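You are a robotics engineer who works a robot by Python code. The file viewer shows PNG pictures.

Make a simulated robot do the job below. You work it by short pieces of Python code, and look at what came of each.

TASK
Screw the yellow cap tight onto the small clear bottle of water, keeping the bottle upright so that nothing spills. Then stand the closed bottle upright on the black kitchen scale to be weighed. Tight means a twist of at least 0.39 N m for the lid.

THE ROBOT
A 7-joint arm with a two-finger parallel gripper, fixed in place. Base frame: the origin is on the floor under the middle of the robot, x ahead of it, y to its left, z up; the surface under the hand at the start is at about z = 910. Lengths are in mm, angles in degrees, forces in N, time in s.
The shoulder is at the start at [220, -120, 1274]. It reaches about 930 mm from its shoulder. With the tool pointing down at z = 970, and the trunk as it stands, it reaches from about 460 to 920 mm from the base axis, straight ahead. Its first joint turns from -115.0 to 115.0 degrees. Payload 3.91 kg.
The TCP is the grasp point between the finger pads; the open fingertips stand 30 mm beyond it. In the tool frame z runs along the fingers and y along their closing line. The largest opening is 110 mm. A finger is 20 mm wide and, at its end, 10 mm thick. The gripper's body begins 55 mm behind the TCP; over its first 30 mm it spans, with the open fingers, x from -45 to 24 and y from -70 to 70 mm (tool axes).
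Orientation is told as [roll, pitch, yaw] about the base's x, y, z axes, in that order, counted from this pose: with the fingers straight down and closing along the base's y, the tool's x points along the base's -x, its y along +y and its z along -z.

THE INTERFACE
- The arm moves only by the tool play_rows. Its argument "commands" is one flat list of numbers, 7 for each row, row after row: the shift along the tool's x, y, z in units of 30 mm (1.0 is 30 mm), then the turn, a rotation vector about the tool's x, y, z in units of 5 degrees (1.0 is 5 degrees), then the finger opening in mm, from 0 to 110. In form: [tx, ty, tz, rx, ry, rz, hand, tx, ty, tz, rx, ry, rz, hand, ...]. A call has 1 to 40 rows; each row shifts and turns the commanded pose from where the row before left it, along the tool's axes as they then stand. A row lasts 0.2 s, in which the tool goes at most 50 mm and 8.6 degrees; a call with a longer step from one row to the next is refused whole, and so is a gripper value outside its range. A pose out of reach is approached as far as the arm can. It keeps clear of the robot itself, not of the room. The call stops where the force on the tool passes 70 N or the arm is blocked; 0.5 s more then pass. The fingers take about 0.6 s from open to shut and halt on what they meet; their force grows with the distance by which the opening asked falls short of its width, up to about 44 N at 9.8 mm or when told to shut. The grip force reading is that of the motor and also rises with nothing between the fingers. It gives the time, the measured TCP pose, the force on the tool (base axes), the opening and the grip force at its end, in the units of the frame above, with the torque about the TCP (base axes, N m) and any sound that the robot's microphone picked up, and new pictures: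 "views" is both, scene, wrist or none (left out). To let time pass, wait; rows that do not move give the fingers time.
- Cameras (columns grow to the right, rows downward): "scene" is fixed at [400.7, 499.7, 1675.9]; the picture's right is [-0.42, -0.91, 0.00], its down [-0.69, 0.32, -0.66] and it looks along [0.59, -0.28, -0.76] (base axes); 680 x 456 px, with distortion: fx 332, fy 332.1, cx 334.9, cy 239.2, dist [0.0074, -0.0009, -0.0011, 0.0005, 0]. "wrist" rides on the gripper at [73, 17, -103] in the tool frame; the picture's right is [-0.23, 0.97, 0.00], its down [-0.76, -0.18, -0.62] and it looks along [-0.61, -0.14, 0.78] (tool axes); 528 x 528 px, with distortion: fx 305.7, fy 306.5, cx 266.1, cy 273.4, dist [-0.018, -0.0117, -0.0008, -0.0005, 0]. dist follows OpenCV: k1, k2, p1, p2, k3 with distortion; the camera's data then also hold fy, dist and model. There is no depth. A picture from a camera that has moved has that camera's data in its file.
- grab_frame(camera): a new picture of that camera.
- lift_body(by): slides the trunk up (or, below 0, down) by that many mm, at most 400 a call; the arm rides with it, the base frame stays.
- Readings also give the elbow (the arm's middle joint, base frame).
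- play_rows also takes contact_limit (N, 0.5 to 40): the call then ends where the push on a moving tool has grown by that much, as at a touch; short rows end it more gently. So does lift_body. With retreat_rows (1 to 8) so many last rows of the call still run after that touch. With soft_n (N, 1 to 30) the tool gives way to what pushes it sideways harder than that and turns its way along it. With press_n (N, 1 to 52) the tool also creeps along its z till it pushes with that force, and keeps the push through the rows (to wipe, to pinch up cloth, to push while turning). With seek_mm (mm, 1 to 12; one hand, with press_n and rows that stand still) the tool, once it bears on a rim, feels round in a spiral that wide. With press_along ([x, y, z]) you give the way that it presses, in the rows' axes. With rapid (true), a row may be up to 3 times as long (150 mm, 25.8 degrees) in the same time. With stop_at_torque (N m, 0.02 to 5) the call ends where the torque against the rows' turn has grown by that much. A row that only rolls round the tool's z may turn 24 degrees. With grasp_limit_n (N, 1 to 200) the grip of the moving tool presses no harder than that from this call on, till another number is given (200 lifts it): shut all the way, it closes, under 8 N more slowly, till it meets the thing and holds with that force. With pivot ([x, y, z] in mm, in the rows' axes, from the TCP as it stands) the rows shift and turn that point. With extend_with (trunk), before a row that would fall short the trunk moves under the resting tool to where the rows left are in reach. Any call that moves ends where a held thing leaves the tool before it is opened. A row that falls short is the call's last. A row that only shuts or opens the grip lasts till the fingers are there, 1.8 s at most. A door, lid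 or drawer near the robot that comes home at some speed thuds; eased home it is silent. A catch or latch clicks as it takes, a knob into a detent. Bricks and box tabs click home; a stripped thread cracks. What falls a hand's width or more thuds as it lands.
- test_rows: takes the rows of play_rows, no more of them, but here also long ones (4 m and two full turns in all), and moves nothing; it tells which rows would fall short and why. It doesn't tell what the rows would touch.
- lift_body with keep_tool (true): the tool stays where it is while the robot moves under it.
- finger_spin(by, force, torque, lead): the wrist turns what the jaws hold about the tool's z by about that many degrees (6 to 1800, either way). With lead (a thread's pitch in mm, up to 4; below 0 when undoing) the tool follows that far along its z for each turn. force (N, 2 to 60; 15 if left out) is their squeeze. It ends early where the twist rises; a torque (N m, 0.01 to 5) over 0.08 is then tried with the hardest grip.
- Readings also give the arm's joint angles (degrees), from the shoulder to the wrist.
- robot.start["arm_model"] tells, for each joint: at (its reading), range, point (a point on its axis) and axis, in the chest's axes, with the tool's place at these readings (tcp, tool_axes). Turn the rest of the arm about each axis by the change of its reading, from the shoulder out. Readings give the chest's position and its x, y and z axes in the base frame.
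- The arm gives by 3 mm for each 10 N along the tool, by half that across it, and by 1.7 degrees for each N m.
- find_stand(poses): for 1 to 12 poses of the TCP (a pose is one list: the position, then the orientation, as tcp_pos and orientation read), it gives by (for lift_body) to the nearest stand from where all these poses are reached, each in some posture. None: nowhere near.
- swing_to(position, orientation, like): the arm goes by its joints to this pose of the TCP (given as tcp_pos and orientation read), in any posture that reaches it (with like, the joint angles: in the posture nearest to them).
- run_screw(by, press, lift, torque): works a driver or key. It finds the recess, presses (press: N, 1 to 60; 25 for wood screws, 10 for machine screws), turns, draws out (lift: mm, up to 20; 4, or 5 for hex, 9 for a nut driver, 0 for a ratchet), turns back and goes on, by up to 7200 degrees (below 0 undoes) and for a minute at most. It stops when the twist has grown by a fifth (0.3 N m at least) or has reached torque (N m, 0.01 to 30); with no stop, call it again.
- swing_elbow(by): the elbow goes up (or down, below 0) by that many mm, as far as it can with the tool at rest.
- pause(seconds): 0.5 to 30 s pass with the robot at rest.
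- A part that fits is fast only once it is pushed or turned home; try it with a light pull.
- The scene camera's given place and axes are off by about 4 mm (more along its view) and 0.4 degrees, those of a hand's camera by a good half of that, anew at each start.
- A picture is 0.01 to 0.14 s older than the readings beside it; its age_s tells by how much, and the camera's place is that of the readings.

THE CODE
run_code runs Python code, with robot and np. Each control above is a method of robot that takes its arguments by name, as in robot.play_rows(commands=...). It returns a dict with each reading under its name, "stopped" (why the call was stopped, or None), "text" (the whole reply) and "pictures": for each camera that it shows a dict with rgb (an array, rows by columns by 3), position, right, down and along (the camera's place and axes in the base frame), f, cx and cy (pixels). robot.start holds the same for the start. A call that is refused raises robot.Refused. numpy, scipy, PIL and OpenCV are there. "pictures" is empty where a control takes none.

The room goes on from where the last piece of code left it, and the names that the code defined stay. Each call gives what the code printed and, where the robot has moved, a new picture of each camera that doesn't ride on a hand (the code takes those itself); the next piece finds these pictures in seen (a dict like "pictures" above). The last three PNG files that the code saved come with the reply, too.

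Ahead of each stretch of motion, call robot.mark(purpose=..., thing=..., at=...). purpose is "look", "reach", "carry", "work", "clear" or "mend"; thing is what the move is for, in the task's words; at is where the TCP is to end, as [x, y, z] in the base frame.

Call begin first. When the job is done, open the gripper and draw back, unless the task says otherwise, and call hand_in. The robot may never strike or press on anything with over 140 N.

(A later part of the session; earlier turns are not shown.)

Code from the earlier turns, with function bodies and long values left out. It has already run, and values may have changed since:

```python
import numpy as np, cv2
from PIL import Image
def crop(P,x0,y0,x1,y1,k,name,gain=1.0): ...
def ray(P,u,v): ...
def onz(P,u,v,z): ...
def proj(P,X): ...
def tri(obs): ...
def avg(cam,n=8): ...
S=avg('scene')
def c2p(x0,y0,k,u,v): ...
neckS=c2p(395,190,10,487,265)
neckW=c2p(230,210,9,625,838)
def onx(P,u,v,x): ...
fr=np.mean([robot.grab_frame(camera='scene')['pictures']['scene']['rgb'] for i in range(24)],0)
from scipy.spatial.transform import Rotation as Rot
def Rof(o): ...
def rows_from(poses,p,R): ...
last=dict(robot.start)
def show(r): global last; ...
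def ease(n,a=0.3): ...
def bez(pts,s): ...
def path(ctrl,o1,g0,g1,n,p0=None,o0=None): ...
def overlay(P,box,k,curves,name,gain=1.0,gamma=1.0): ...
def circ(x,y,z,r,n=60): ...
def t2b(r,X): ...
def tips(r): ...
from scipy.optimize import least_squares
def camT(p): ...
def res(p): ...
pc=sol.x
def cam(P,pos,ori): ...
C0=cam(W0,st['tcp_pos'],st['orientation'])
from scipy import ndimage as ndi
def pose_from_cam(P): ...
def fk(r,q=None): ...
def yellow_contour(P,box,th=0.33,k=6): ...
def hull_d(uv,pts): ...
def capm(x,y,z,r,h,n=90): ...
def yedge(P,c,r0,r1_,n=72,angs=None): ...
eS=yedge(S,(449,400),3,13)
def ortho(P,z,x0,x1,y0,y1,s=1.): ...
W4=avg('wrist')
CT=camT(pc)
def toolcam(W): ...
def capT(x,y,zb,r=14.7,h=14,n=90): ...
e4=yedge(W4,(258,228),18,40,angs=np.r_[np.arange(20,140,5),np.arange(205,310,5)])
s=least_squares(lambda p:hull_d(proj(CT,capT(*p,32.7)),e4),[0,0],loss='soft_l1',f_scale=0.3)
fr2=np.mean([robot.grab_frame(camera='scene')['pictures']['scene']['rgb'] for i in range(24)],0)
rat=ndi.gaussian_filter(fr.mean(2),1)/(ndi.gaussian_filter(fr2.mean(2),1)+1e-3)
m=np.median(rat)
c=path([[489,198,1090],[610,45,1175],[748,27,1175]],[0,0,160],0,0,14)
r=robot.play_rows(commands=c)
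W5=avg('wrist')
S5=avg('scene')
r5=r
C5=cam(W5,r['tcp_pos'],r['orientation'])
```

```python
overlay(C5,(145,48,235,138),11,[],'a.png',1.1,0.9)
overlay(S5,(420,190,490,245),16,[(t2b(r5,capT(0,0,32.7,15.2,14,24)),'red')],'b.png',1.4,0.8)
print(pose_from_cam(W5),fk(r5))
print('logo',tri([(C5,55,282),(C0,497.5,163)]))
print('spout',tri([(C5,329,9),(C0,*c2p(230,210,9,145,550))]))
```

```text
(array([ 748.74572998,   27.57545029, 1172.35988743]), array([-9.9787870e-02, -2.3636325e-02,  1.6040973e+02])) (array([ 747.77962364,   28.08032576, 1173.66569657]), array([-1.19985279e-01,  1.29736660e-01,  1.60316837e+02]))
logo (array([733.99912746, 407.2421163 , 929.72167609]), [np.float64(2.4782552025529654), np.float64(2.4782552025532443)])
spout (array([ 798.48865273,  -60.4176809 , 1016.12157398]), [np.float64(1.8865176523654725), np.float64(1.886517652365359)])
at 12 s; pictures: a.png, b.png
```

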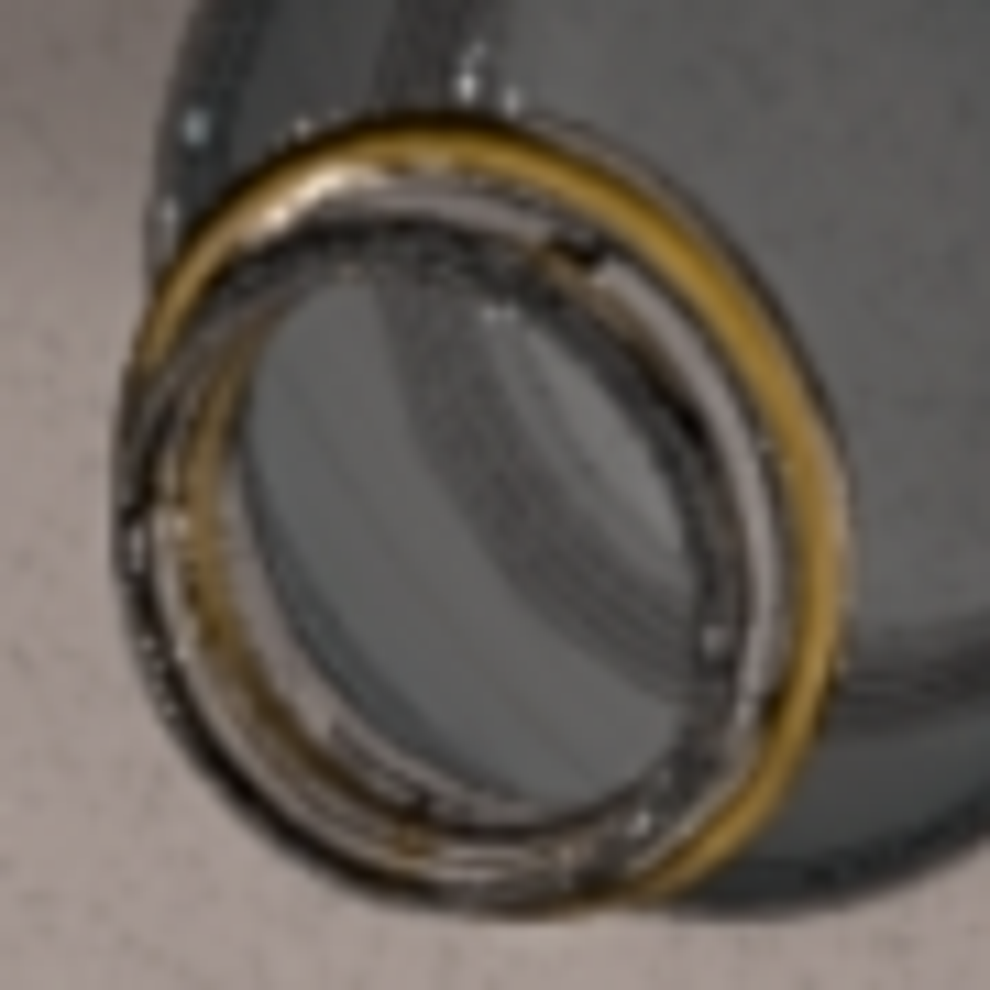

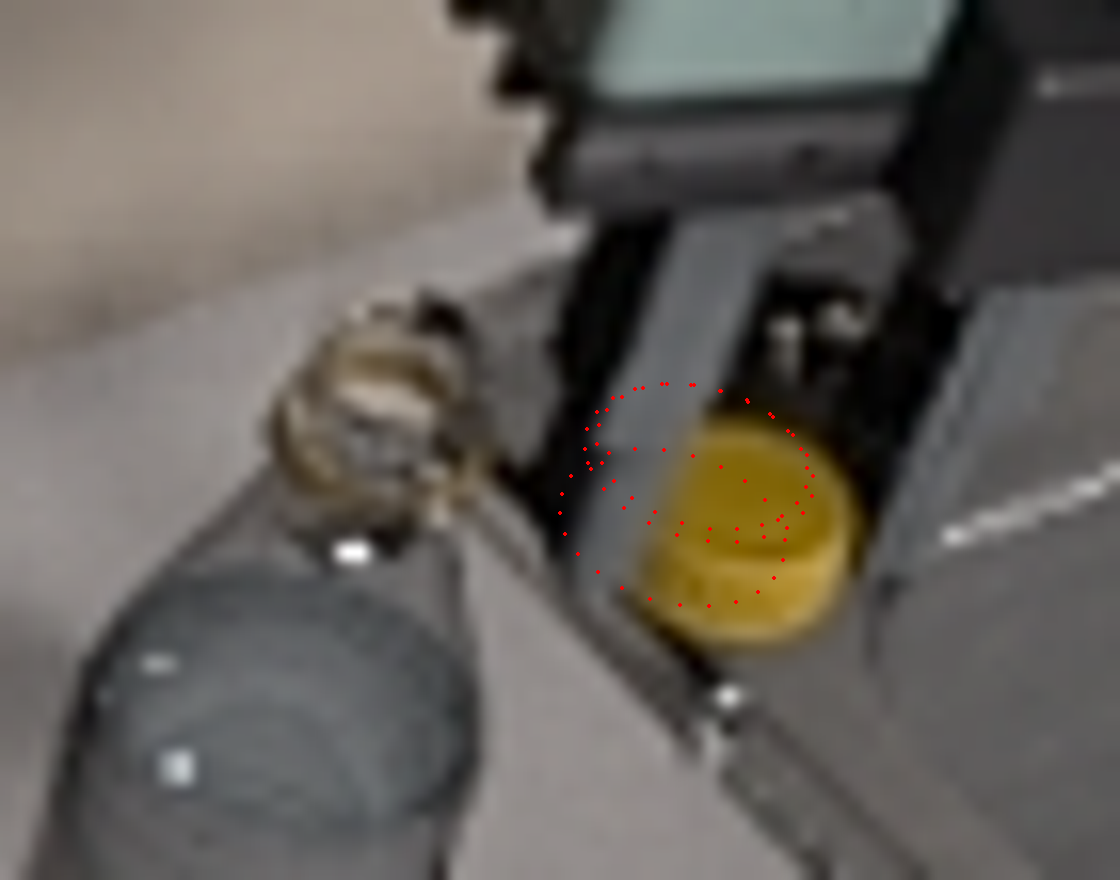

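```python
def scam(p,P=None):
    Q=dict(S if P is None else P);A=np.array([S['right'],S['down'],S['along']])@Rot.from_rotvec(p[3:6],degrees=True).as_matrix().T
    Q['position']=S['position']+p[:3];Q['right'],Q['down'],Q['along']=A;return Q
ring5=np.array([c2p(145,48,11,*p) for p in [(140,345),(175,265),(230,200),(300,150),(370,122),(440,116),(520,130),(600,168),(680,232),(750,315),(805,405),(838,500),(848,590),(838,690),(805,775),(755,840),(690,890)]])
ring0=np.array([c2p(230,210,9,*p) for p in [(535,860),(532,825),(548,793),(585,770),(625,763),(670,773),(703,800),(720,835)]])
capS5=np.array([c2p(420,190,16,*p) for p in [(720,418),(780,430),(830,470),(856,520),(843,580),(810,625),(745,646),(685,632),(645,595)]])
ringS=np.array([c2p(395,190,10,*p) for p in [(422,262),(432,298),(460,322),(497,331),(530,320),(550,290)]])
def res(p):
    Q=scam(p[:6]);x,y,z,rr=p[6:10];M=np.r_[circ(x,y,z,rr,90),circ(x,y,z-3,rr,90)]
    return np.r_[p[:3]/4,p[3:6]/0.4,hull_d(proj(C5,M),ring5)/1.,hull_d(proj(C0,M)+p[13:15],ring0)/0.5,p[13:15]/1.2,hull_d(proj(Q,M),ringS)/0.5,
      hull_d(proj(Q,t2b(r5,capT(0,0,32.7,15,14))),capS5)/0.5,hull_d(proj(Q,capm(489.7,198,910,14.5,14)),eS[::8])/0.5,
      (proj(Q,p[10:13])[0]-(313.5,339))/0.7,(proj(C5,p[10:13])[0]-(55,282))/1.2,(proj(C0,p[10:13])[0]-(497.5,163))/1.2]
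s=least_squares(res,np.r_[np.zeros(6),807,26,1110,15,733,406,930,0,0]);print(s.x.round(2),s.fun.round(1));print(np.sqrt(np.diag(np.linalg.inv(s.jac.T@s.jac))).round(2))
ps=s.x[:6];bx,by,bz,br=s.x[6:10]
cv=[(circ(bx,by,bz,br),'red'),(circ(bx,by,bz+12,12.6),'cyan'),(circ(bx,by,910,31),'lime'),(circ(bx,by,1040,32),'lime')]
overlay(C5,(145,10,275,140),8,cv,'a.png',1.1,0.9)
overlay(scam(ps),(395,190,495,290),10,cv,'b.png',1.4,0.9)
overlay(C0,(230,210,340,320),9,cv,'c.png',1.4,0.9)
```

```text
[ 1.96000e+00  4.87000e+00  5.98000e+00  1.30000e-01 -1.60000e-01
  6.00000e-02  8.09250e+02  2.93000e+01  1.11025e+03  1.59500e+01
  7.34720e+02  4.09700e+02  9.27670e+02 -1.73000e+00  5.20000e-01] [ 0.5  1.2  1.5  0.3 -0.4  0.2 -0.8 -0.4 -0.2  0.4  0.8  0.7  0.4 -0.2
 -0.8 -1.  -0.5 -0.   0.2  0.6  0.7  0.3 -0.2  0.   0.2  0.4  0.3  0.1
 -0.5 -0.8  0.9 -1.4  0.4  0.1 -0.2  0.4  0.4 -0.7 -1.5  0.1  0.1 -0.5
  0.   1.3  0.7  0.9  0.4 -1.2 -1.  -0.8  0.1 -0.2 -2.4 -0.5  0.5 -0.1
 -0.8  0.3 -0.3  1.  -0.9  1.6  0.4]
[3.07 2.96 1.95 0.22 0.2  0.15 0.14 0.27 0.85 0.14 1.17 1.4  2.05 0.27
 0.47]
at 12 s; pictures: a.png, b.png, c.png
```

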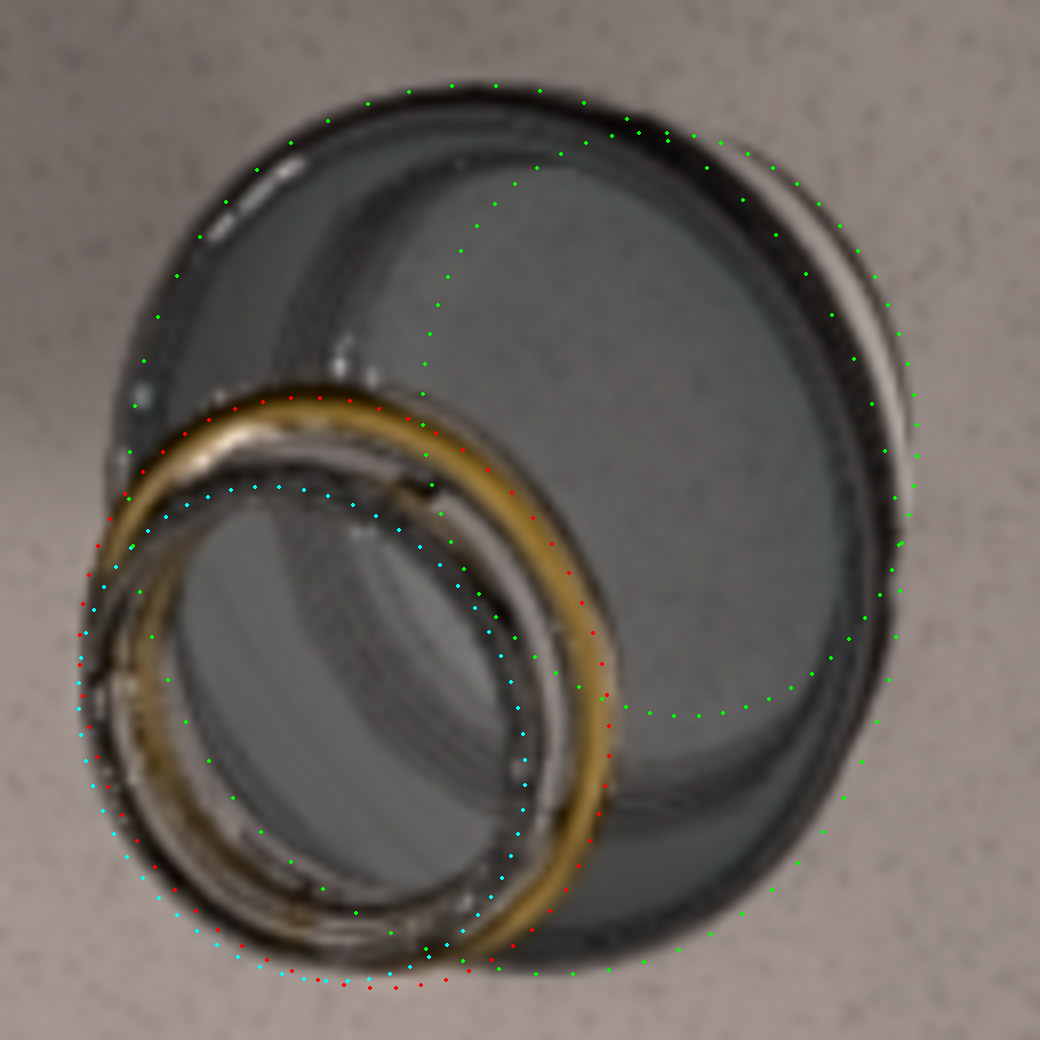

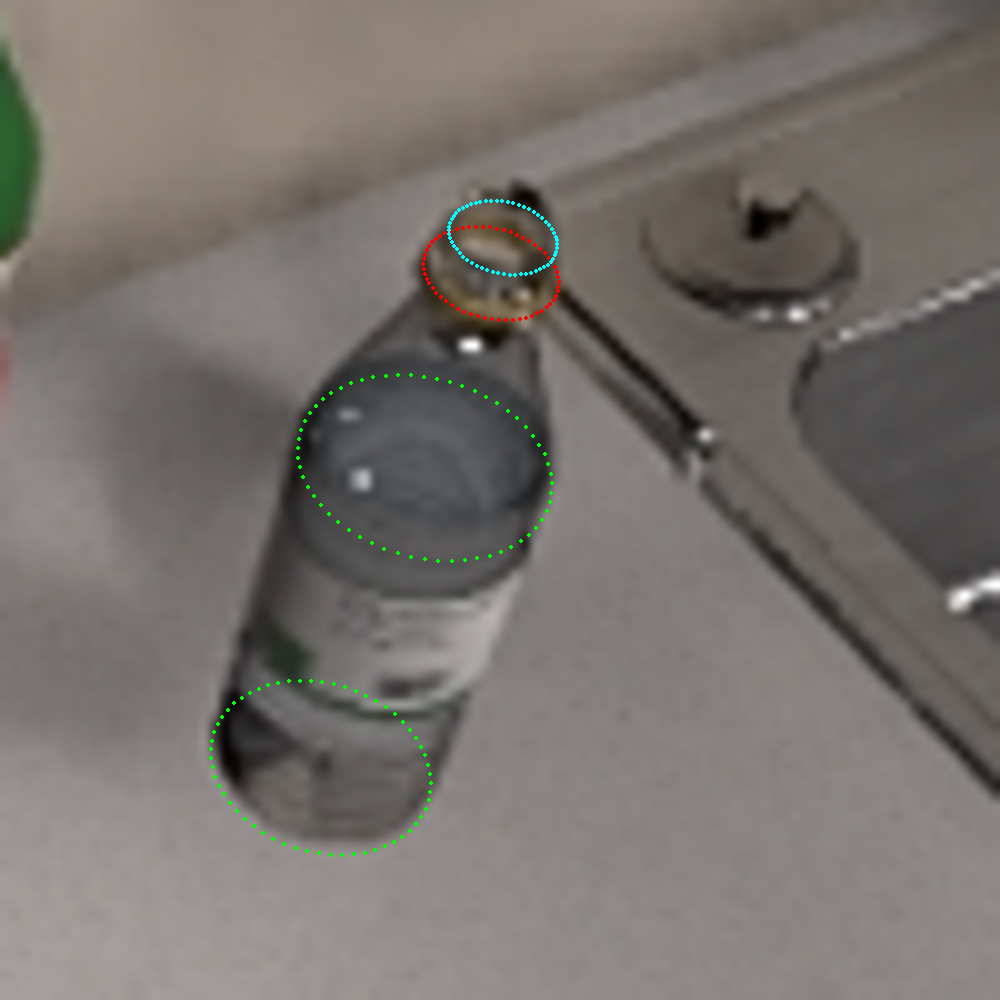

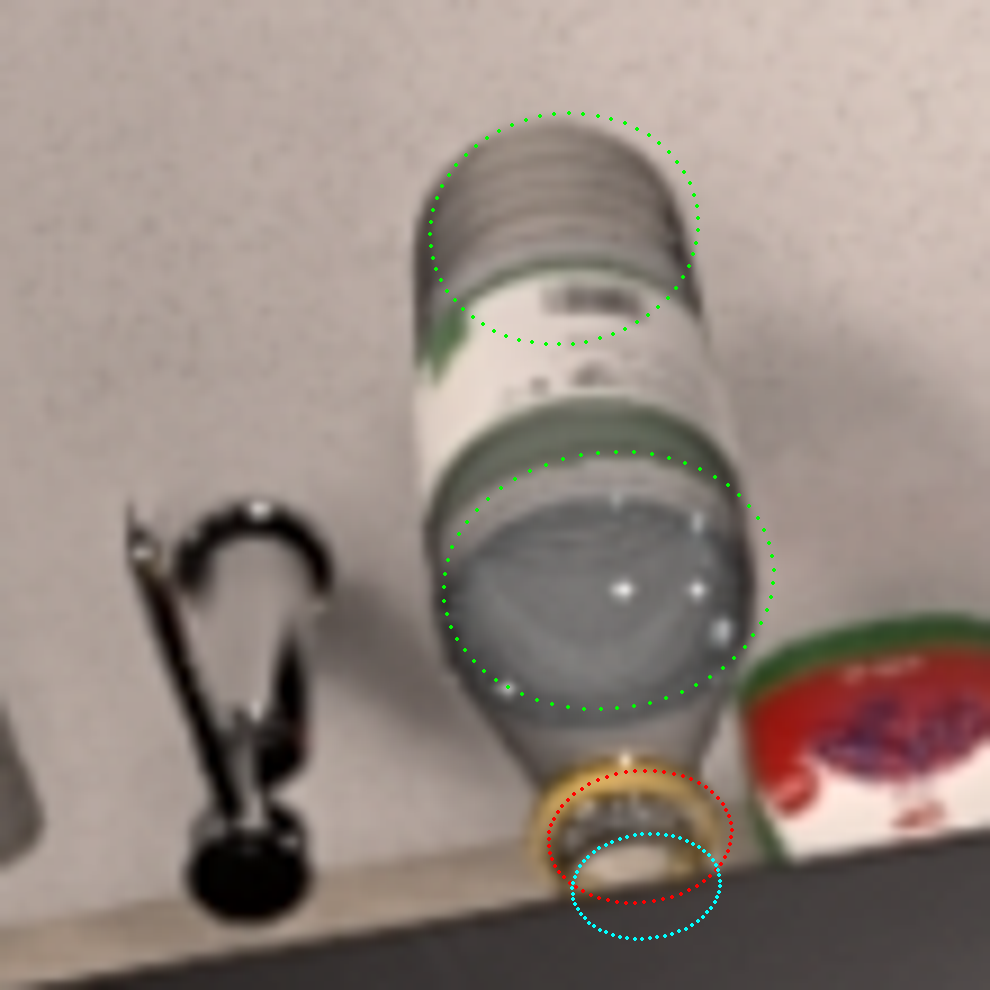

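```python
robot.mark(purpose='carry',thing='yellow cap',at=[809.6,29,1162])
c=path([[795,29,1173],[809.6,29,1162]],[0,0,195],0,0,6)
r=robot.play_rows(commands=c);show(r)
W6=avg('wrist');S6=avg('scene');r6=r;C6=cam(W6,r['tcp_pos'],r['orientation'])
print(pose_from_cam(W6),fk(r6))
overlay(C6,(190,100,330,270),6,cv,'a.png',1.2,0.8)
overlay(scam(ps,S6),(415,180,485,235),16,[(t2b(r6,capT(0,0,32.7,15.2,14,24)),'red')],'b.png',1.4,0.8)
```

```text
max step 13.503436170088447 7.395881803618277
time: 14.0
tcp_pos: [810.2, 27.8, 1162.1]
orientation: [-0.3, 0.0, -165.3]
contact_force: [-0.1, 0.3, -0.4]
ft_torque: [0.0, -0.01, 0.06]
finger_gap: 30.5
finger_force: 44.5
joint angles: [10.9, 53.9, 45.9, 76.0, -39.0, 66.2, -156.2]
elbow: [543.8, -156.9, 1477.9]
joints allow a turn about the tool's z of: [360.0, -20.0]
trunk travel left (down, up): [-849.0, 141.0]
chest position: [222.0, -1.3, 1273.2]
chest axes: [[1.0, 0.0, -0.0013], [0.0, 1.0, 0.0004], [0.0013, -0.0004, 1.0]]
(array([ 811.36124664,   27.14160769, 1161.54541395]), array([  -0.34513869,   -0.26687758, -165.10580531])) (array([ 809.71594683,   27.91754774, 1162.14580393]), array([-3.15247539e-01, -1.35433555e-01, -1.65254235e+02]))
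at 14 s; pictures: scene, a.png, b.png
```

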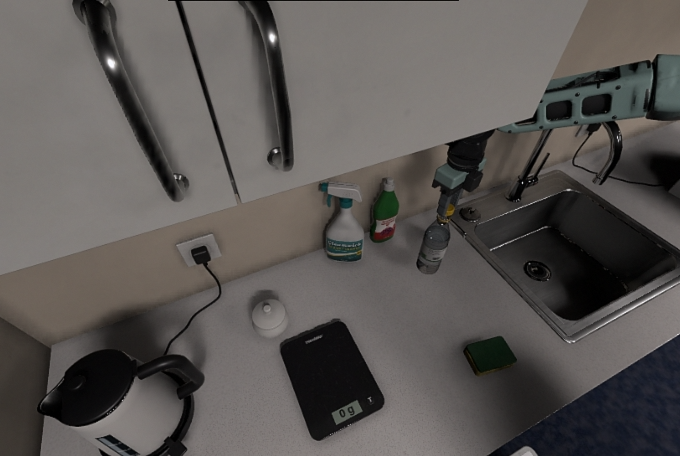

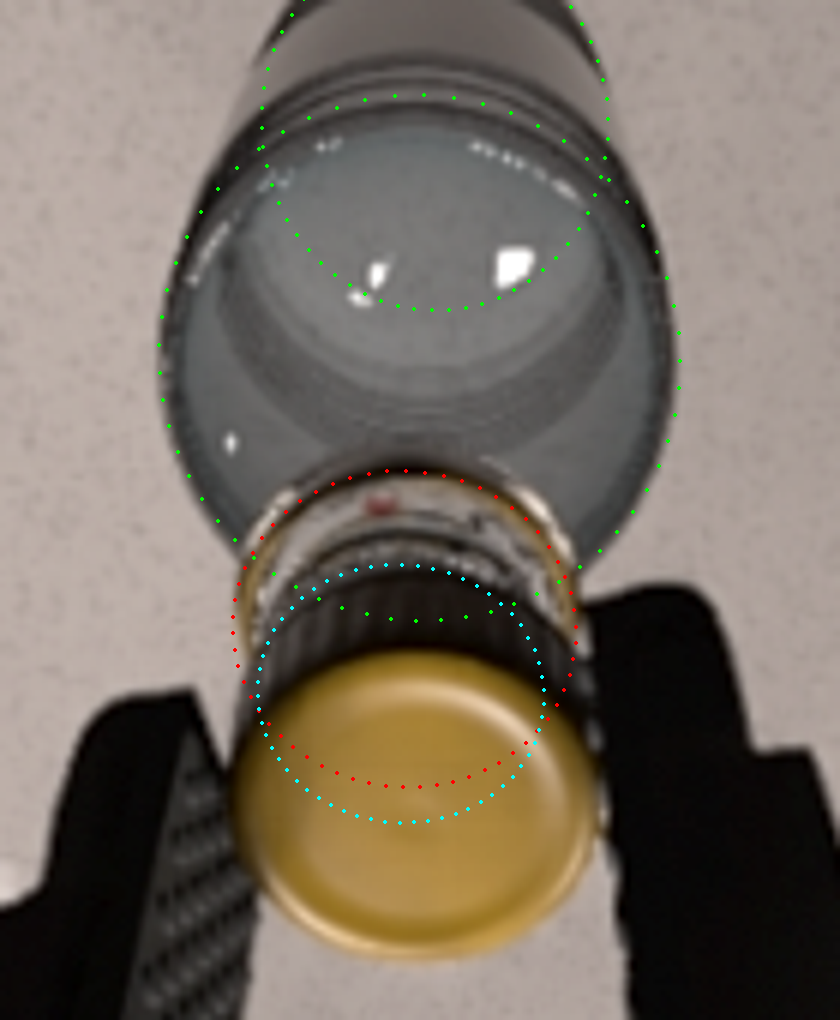

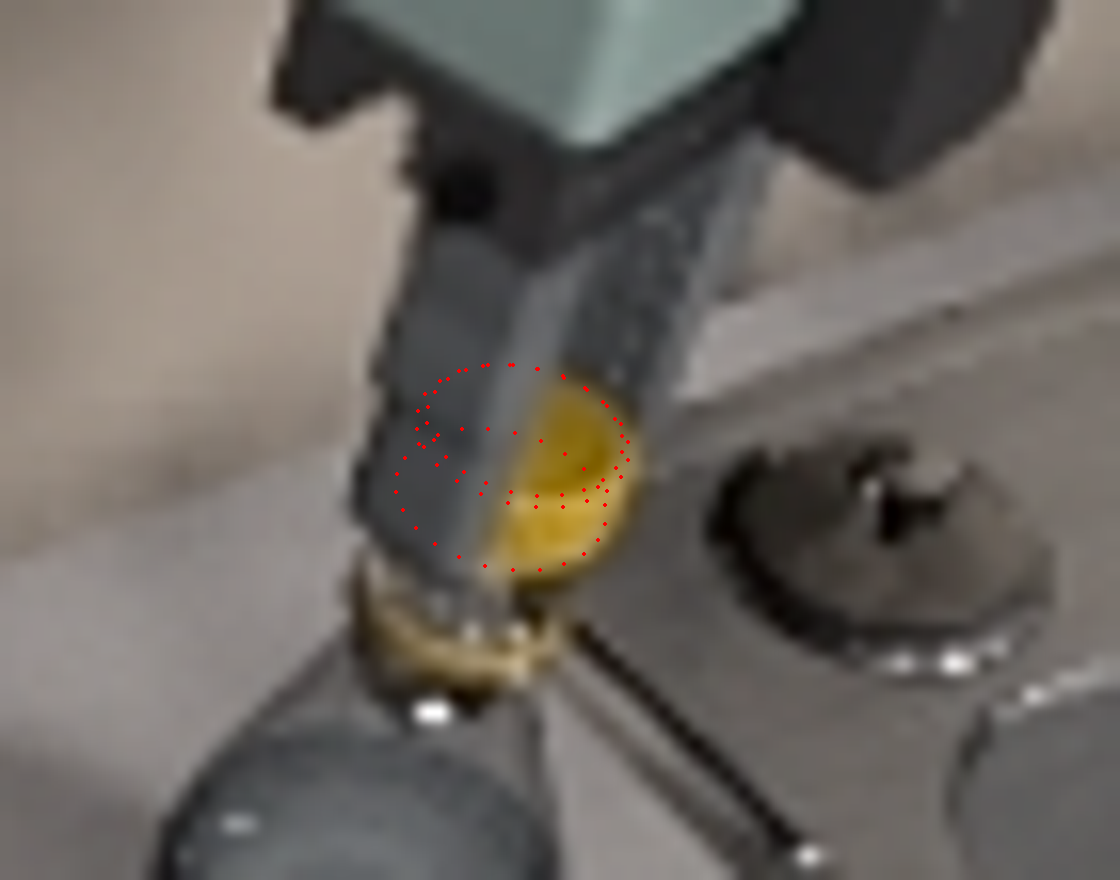

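```python
robot.mark(purpose='carry',thing='yellow cap',at=[810,29,1146])
y0=last['orientation'][2]
poses=[([810,29.0,z],[0,0.05,y0],0) for z in (1159,1156,1154,1152,1150.5,1149,1147.5,1146,1144.5,1143)]
r=robot.play_rows(commands=rows_from(poses,last['tcp_pos'],Rof(last['orientation'])),contact_limit=3);show(r)
W7=avg('wrist');S7=avg('scene');r7=r;C7=cam(W7,r['tcp_pos'],r['orientation'])
print(pose_from_cam(W7),fk(r7))
overlay(C7,(190,100,330,270),6,cv,'a.png',1.2,0.7)
overlay(scam(ps,S7),(405,180,485,280),10,cv[2:],'b.png',1.4,0.8)
```

```text
time: 15.3
tcp_pos: [810.8, 30.0, 1155.5]
orientation: [-0.2, 0.0, -165.4]
contact_force: [-0.1, -0.1, 0.1]
ft_torque: [-0.03, -0.01, 0.02]
finger_gap: 30.5
finger_force: 43.5
joint angles: [10.6, 54.4, 45.5, 76.2, -39.3, 65.5, -155.8]
elbow: [545.3, -153.3, 1474.2]
joints allow a turn about the tool's z of: [360.0, -20.0]
trunk travel left (down, up): [-849.0, 141.0]
chest position: [221.9, -1.3, 1273.2]
chest axes: [[1.0, 0.0, -0.0012], [0.0, 1.0, 0.0004], [0.0012, -0.0004, 1.0]]
stopped in row 4: the force on the tool changed by as much as was asked; the commanded pose now lies on the row's line, as far along as the tool got
(array([ 810.77082495,   28.80674564, 1154.443832  ]), array([-2.04412309e-01, -6.47211673e-02, -1.65270778e+02])) (array([ 809.69973296,   29.16783777, 1155.0587382 ]), array([-2.54188048e-01, -1.33384953e-01, -1.65353494e+02]))
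at 15 s; pictures: scene, a.png, b.png
```

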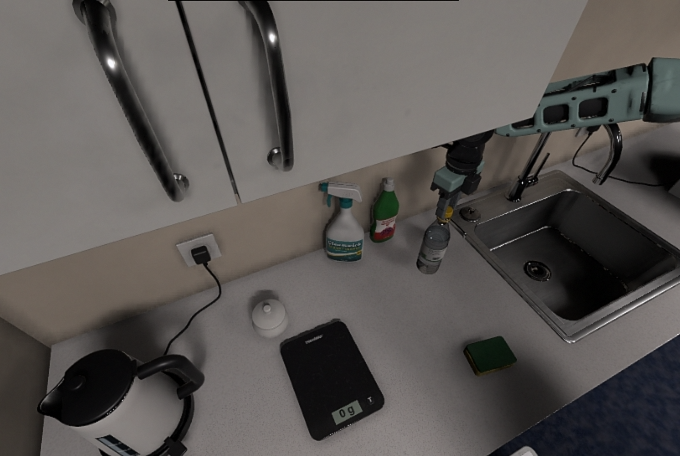

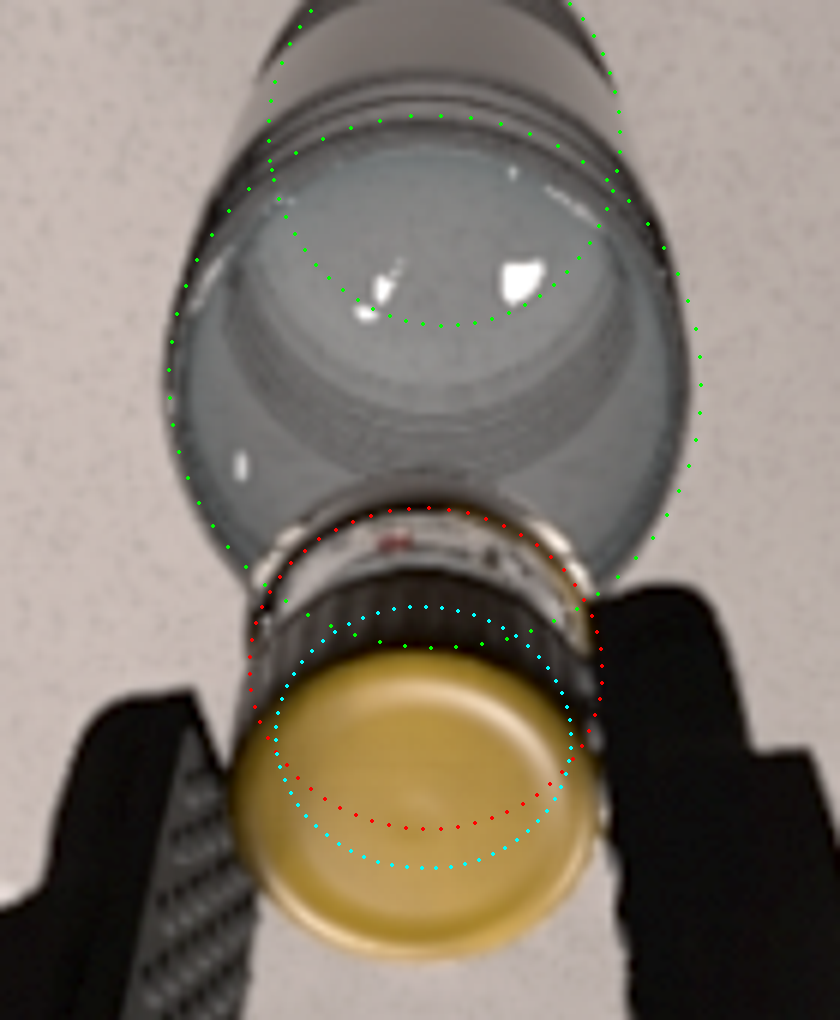

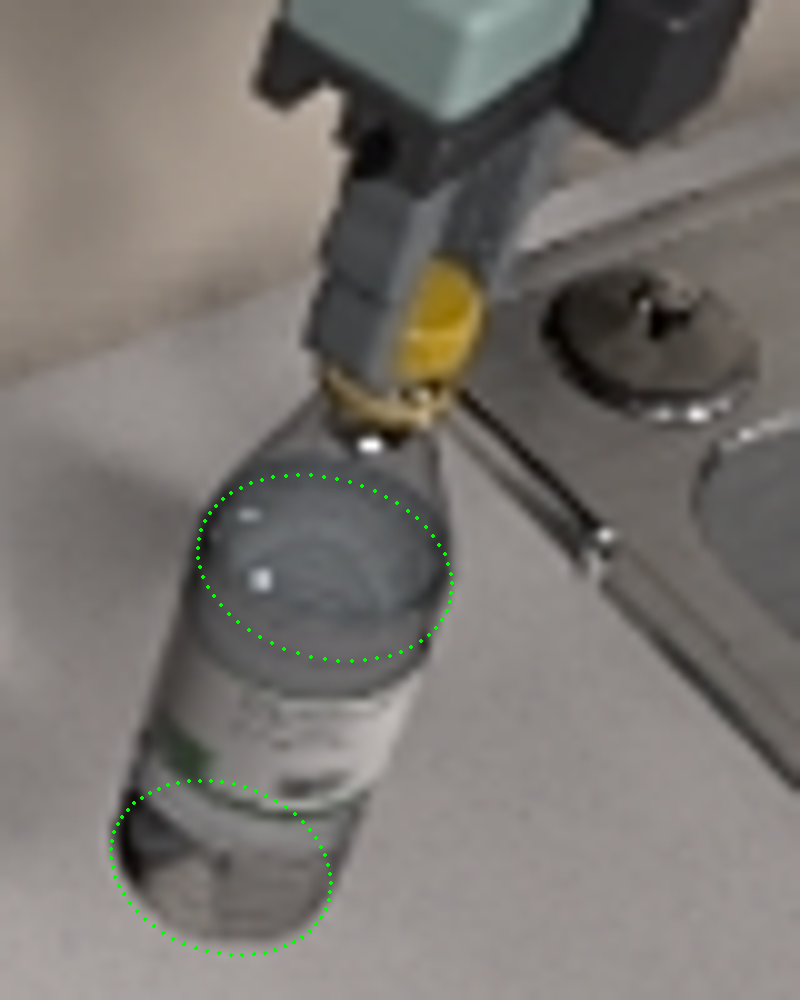

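```python
def bestpose(r,W):
    a=pose_from_cam(W);b=fk(r)
    return b[0],np.mean([r['orientation'],b[1]],0)
ims=[]
for rr,W in((r5,W5),(r6,W6),(r7,W7)):
    p,o=bestpose(rr,W);C=cam(W,p,o)
    im=ortho(C,1121.5,785,835,4,54,0.08);im=np.clip((im/255.)**0.7*1.2*255,0,255).astype(np.uint8).copy()
    for rad,col in((11,(0,255,255)),(13.7,(0,255,0))):
        for X in circ(809.5,29.3,0,rad,48): cv2.circle(im,(int(round((X[1]-4)/.08)),int(round((X[0]-785)/.08))),1,col,-1)
    cb=p+Rof(o)@[0.1,0.25,32.7];print(cb)
    if rr is r7:
        for X in circ(cb[0],cb[1],0,14.7,48): cv2.circle(im,(int(round((X[1]-4)/.08)),int(round((X[0]-785)/.08))),1,(255,0,0),-1)
    ims.append(im)
Image.fromarray(np.hstack(ims)).save('a.png')
```

```text
[ 747.87241382   27.84826423 1140.96554309]
[ 809.79419965   27.86115426 1129.44483764]
[ 809.7900569    29.06698347 1122.35790993]
at 15 s; pictures: a.png
```

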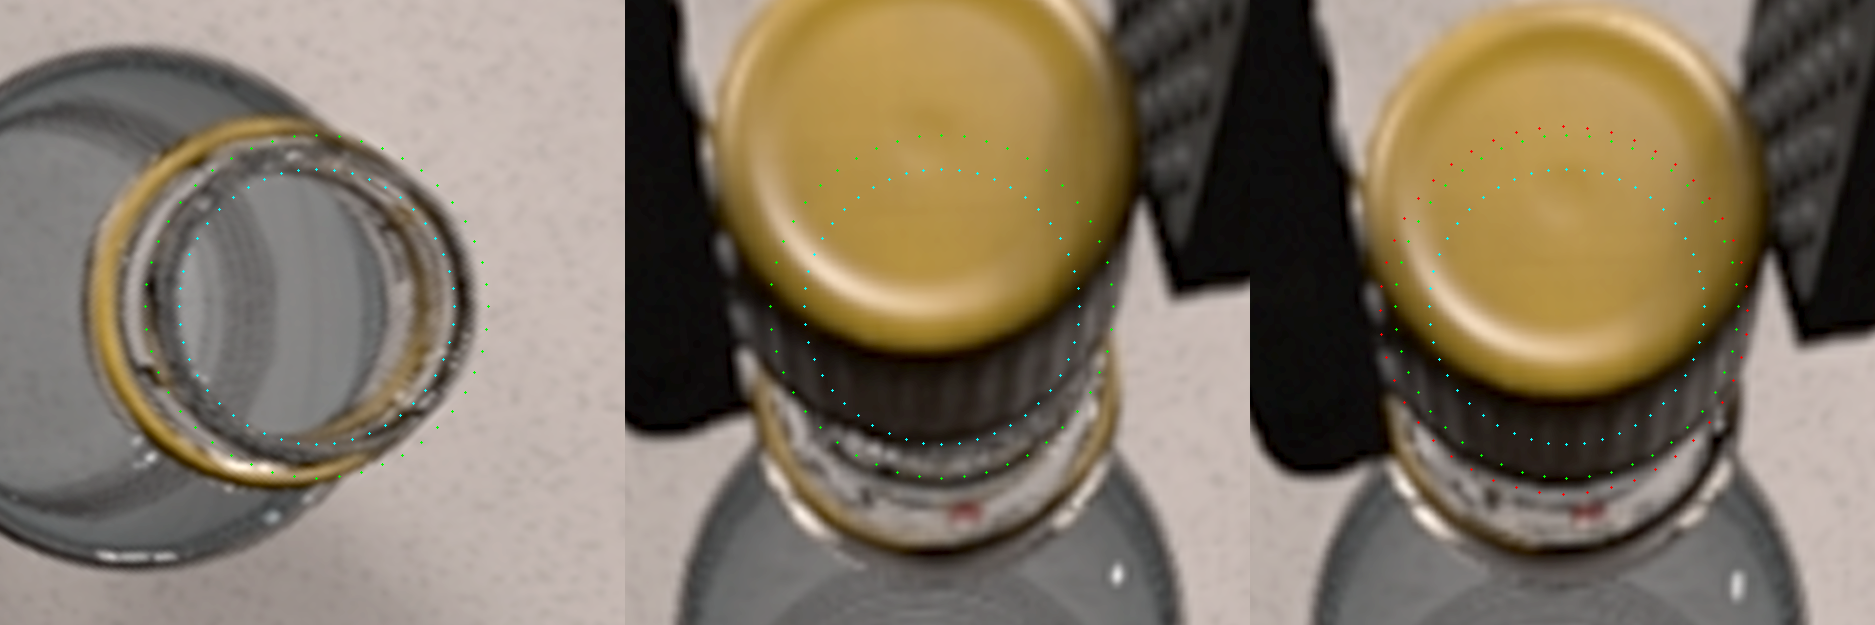

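```python
robot.mark(purpose='work',thing='yellow cap',at=[810,29,1147])
r=robot.play_rows(commands=[0,0,0,0,0,0,0]*6,press_n=6);show(r)
def look(r,tag=''):
    W=avg('wrist');Sx=avg('scene');p,o=bestpose(r,W);C=cam(W,p,o)
    print('fk',p.round(1),o.round(2),'cam',pose_from_cam(W)[0].round(1))
    overlay(C,(180,40,340,280),5,cv,'a.png',1.2,0.7)
    overlay(scam(ps,Sx),(405,180,485,280),10,cv[2:],'b.png',1.4,0.8)
    return C,Sx
C8,S8=look(r);r8=r
```

```text
time: 16.7
tcp_pos: [811.1, 29.3, 1148.4]
orientation: [-0.1, -0.1, -165.3]
contact_force: [-1.3, -0.6, 7.4]
mean force: [-0.2, -0.15, 2.86]
ft_torque: [-0.02, 0.05, -0.03]
finger_gap: 30.5
finger_force: 44.1
joint angles: [10.4, 54.8, 45.1, 76.4, -39.7, 64.8, -155.5]
elbow: [546.5, -152.6, 1471.8]
joints allow a turn about the tool's z of: [360.0, -20.0]
trunk travel left (down, up): [-849.0, 141.0]
chest position: [221.5, -1.4, 1273.4]
chest axes: [[1.0, 0.0, -0.0009], [0.0, 1.0, 0.0004], [0.0009, -0.0004, 1.0]]
fk [ 810.    29.  1149.2] [-8.0000e-02 -5.0000e-02 -1.6535e+02] cam [ 811.    30.9 1149.2]
at 17 s; pictures: scene, a.png, b.png
```

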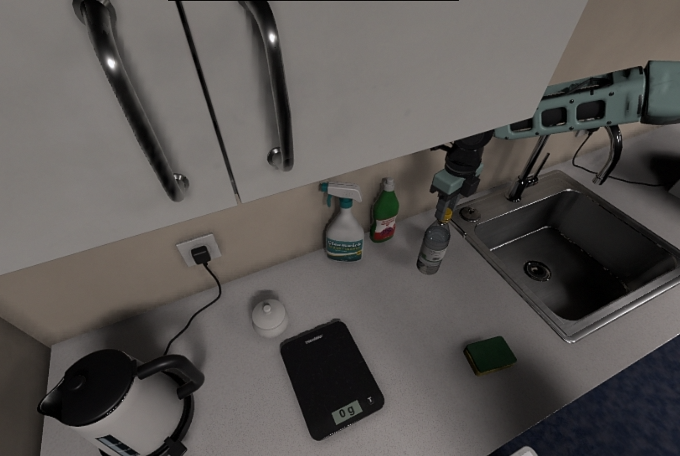

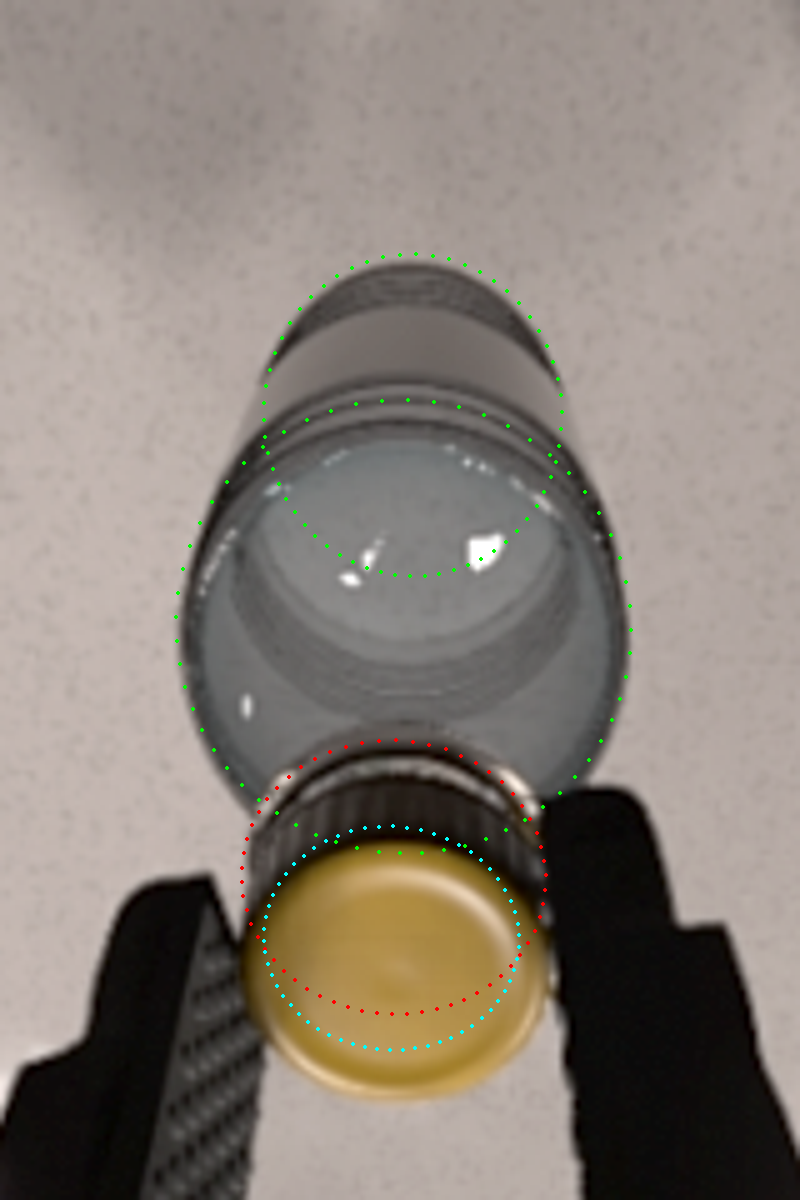

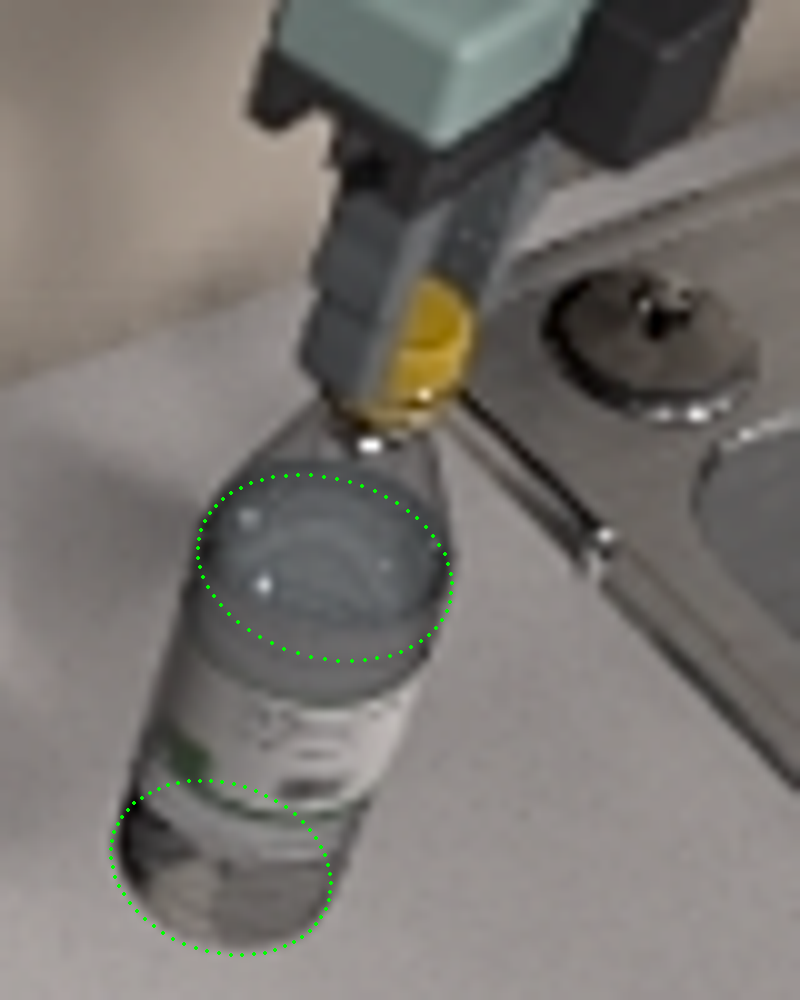

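```python
robot.mark(purpose='work',thing='yellow cap',at=[810,29,1146])
r=robot.play_rows(commands=[0,0,0,0,0,1.5,0]+[0,0,0,0,0,3,0]*13,press_n=18,stop_at_torque=0.15);show(r)
C9,S9=look(r);r9=r
```

```text
time: 20.0
tcp_pos: [808.3, 29.7, 1147.2]
orientation: [-0.2, 0.2, -7.5]
contact_force: [-2.8, -1.2, 16.7]
ft_torque: [-0.03, 0.12, 0.03]
finger_gap: 30.5
finger_force: 43.5
joint angles: [-15.1, 47.0, -1.3, 76.3, 1.1, 57.0, 21.2]
elbow: [514.3, -38.9, 1506.1]
joints allow a turn about the tool's z of: [180.0, -230.0]
trunk travel left (down, up): [-849.0, 141.0]
chest position: [220.1, -1.1, 1273.8]
chest axes: [[1.0, -0.0001, -0.0005], [0.0001, 1.0, 0.0003], [0.0005, -0.0003, 1.0]]
fk [ 808.1   29.6 1147.7] [-0.17  0.22 -7.55] cam [ 811.8   30.9 1147.2]
at 20 s; pictures: scene, a.png, b.png
```

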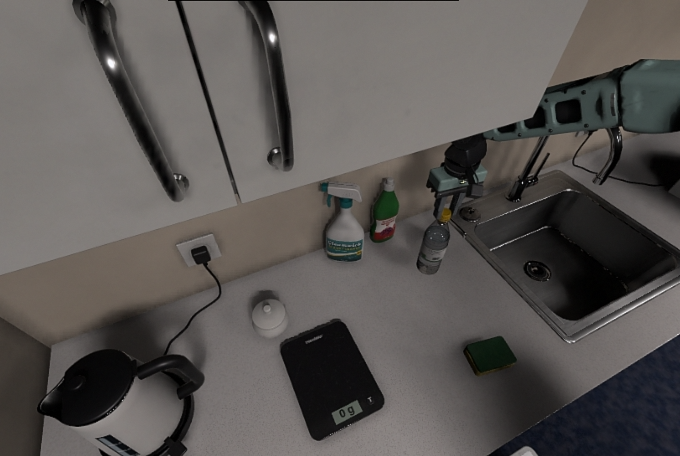

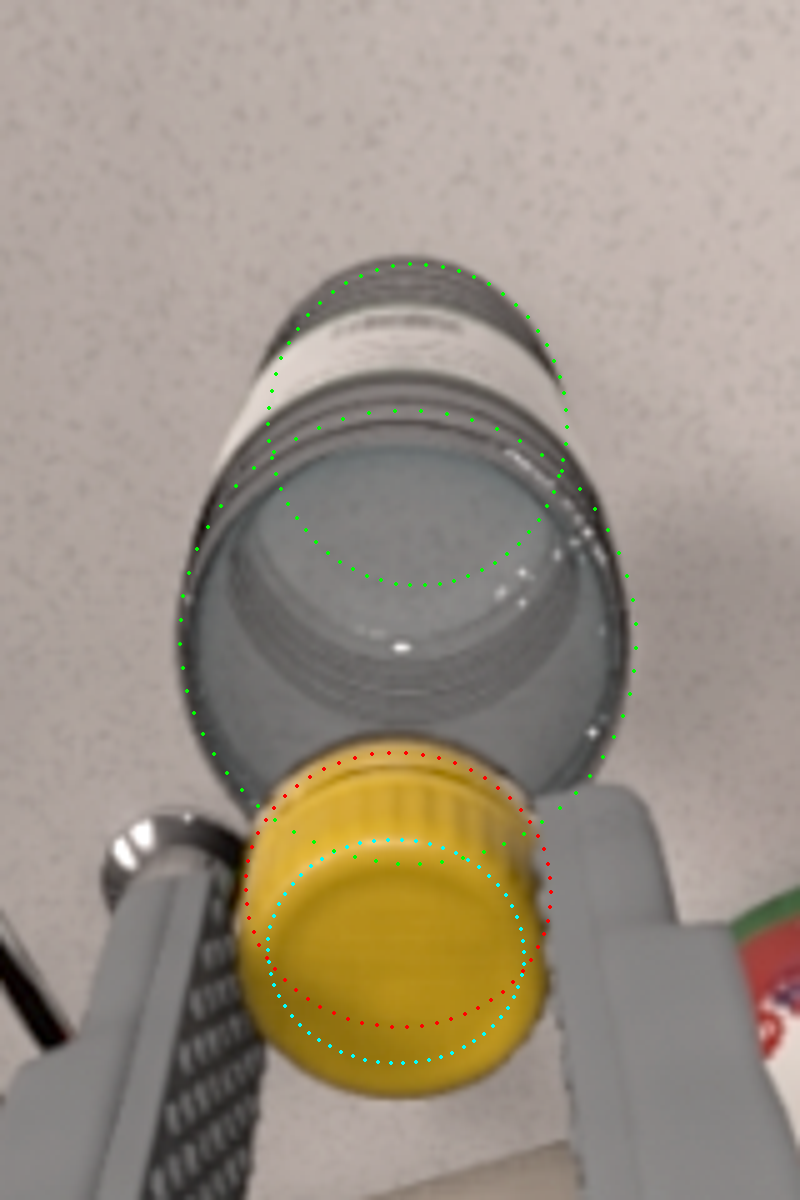

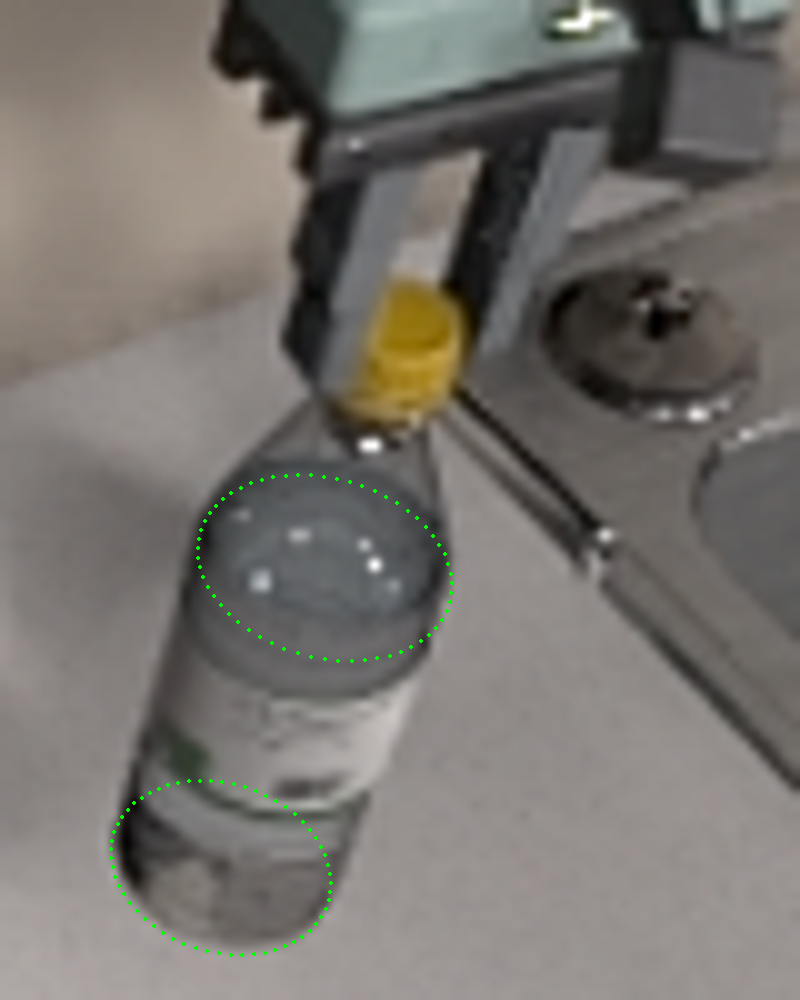

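```python
def turn_rows(steps,shift=(0,0,0)):
    d=Rof(last['orientation']).T@np.array(shift,float)/30;c=[]
    for i,a in enumerate(steps): c+=[float(x) for x in (d if i==0 else (0,0,0))]+[0,0,a/5,0]
    return c
r=robot.play_rows(commands=turn_rows([8]+[10]*4+[6]*13,(-0.4,-0.15,0)),press_n=30,stop_at_torque=0.15);show(r)
cv=[(circ(809,29,910,31),'lime')]*3
C10,S10=look(r);r10=r
```

```text
time: 22.2
tcp_pos: [812.8, 30.5, 1146.5]
orientation: [-0.1, -0.2, -67.5]
contact_force: [-0.7, 0.8, 1.7]
ft_torque: [-0.03, 0.17, 0.0]
finger_gap: 30.5
finger_force: 44.1
joint angles: [-23.5, 48.3, -15.7, 75.6, 13.5, 58.1, 73.2]
elbow: [508.0, -5.6, 1501.8]
joints allow a turn about the tool's z of: [120.0, -280.0]
trunk travel left (down, up): [-850.0, 140.0]
chest position: [222.4, 0.1, 1274.7]
chest axes: [[1.0, 0.0, -0.0011], [0.0, 1.0, 0.0002], [0.0011, -0.0002, 1.0]]
stopped in row 8: the torque grew by the amount asked; the commanded pose is now the measured one
fk [ 812.8   31.8 1148. ] [ -0.17  -0.19 -67.53] cam [ 814.4   29.9 1145.4]
at 22 s; pictures: scene, a.png, b.png
```

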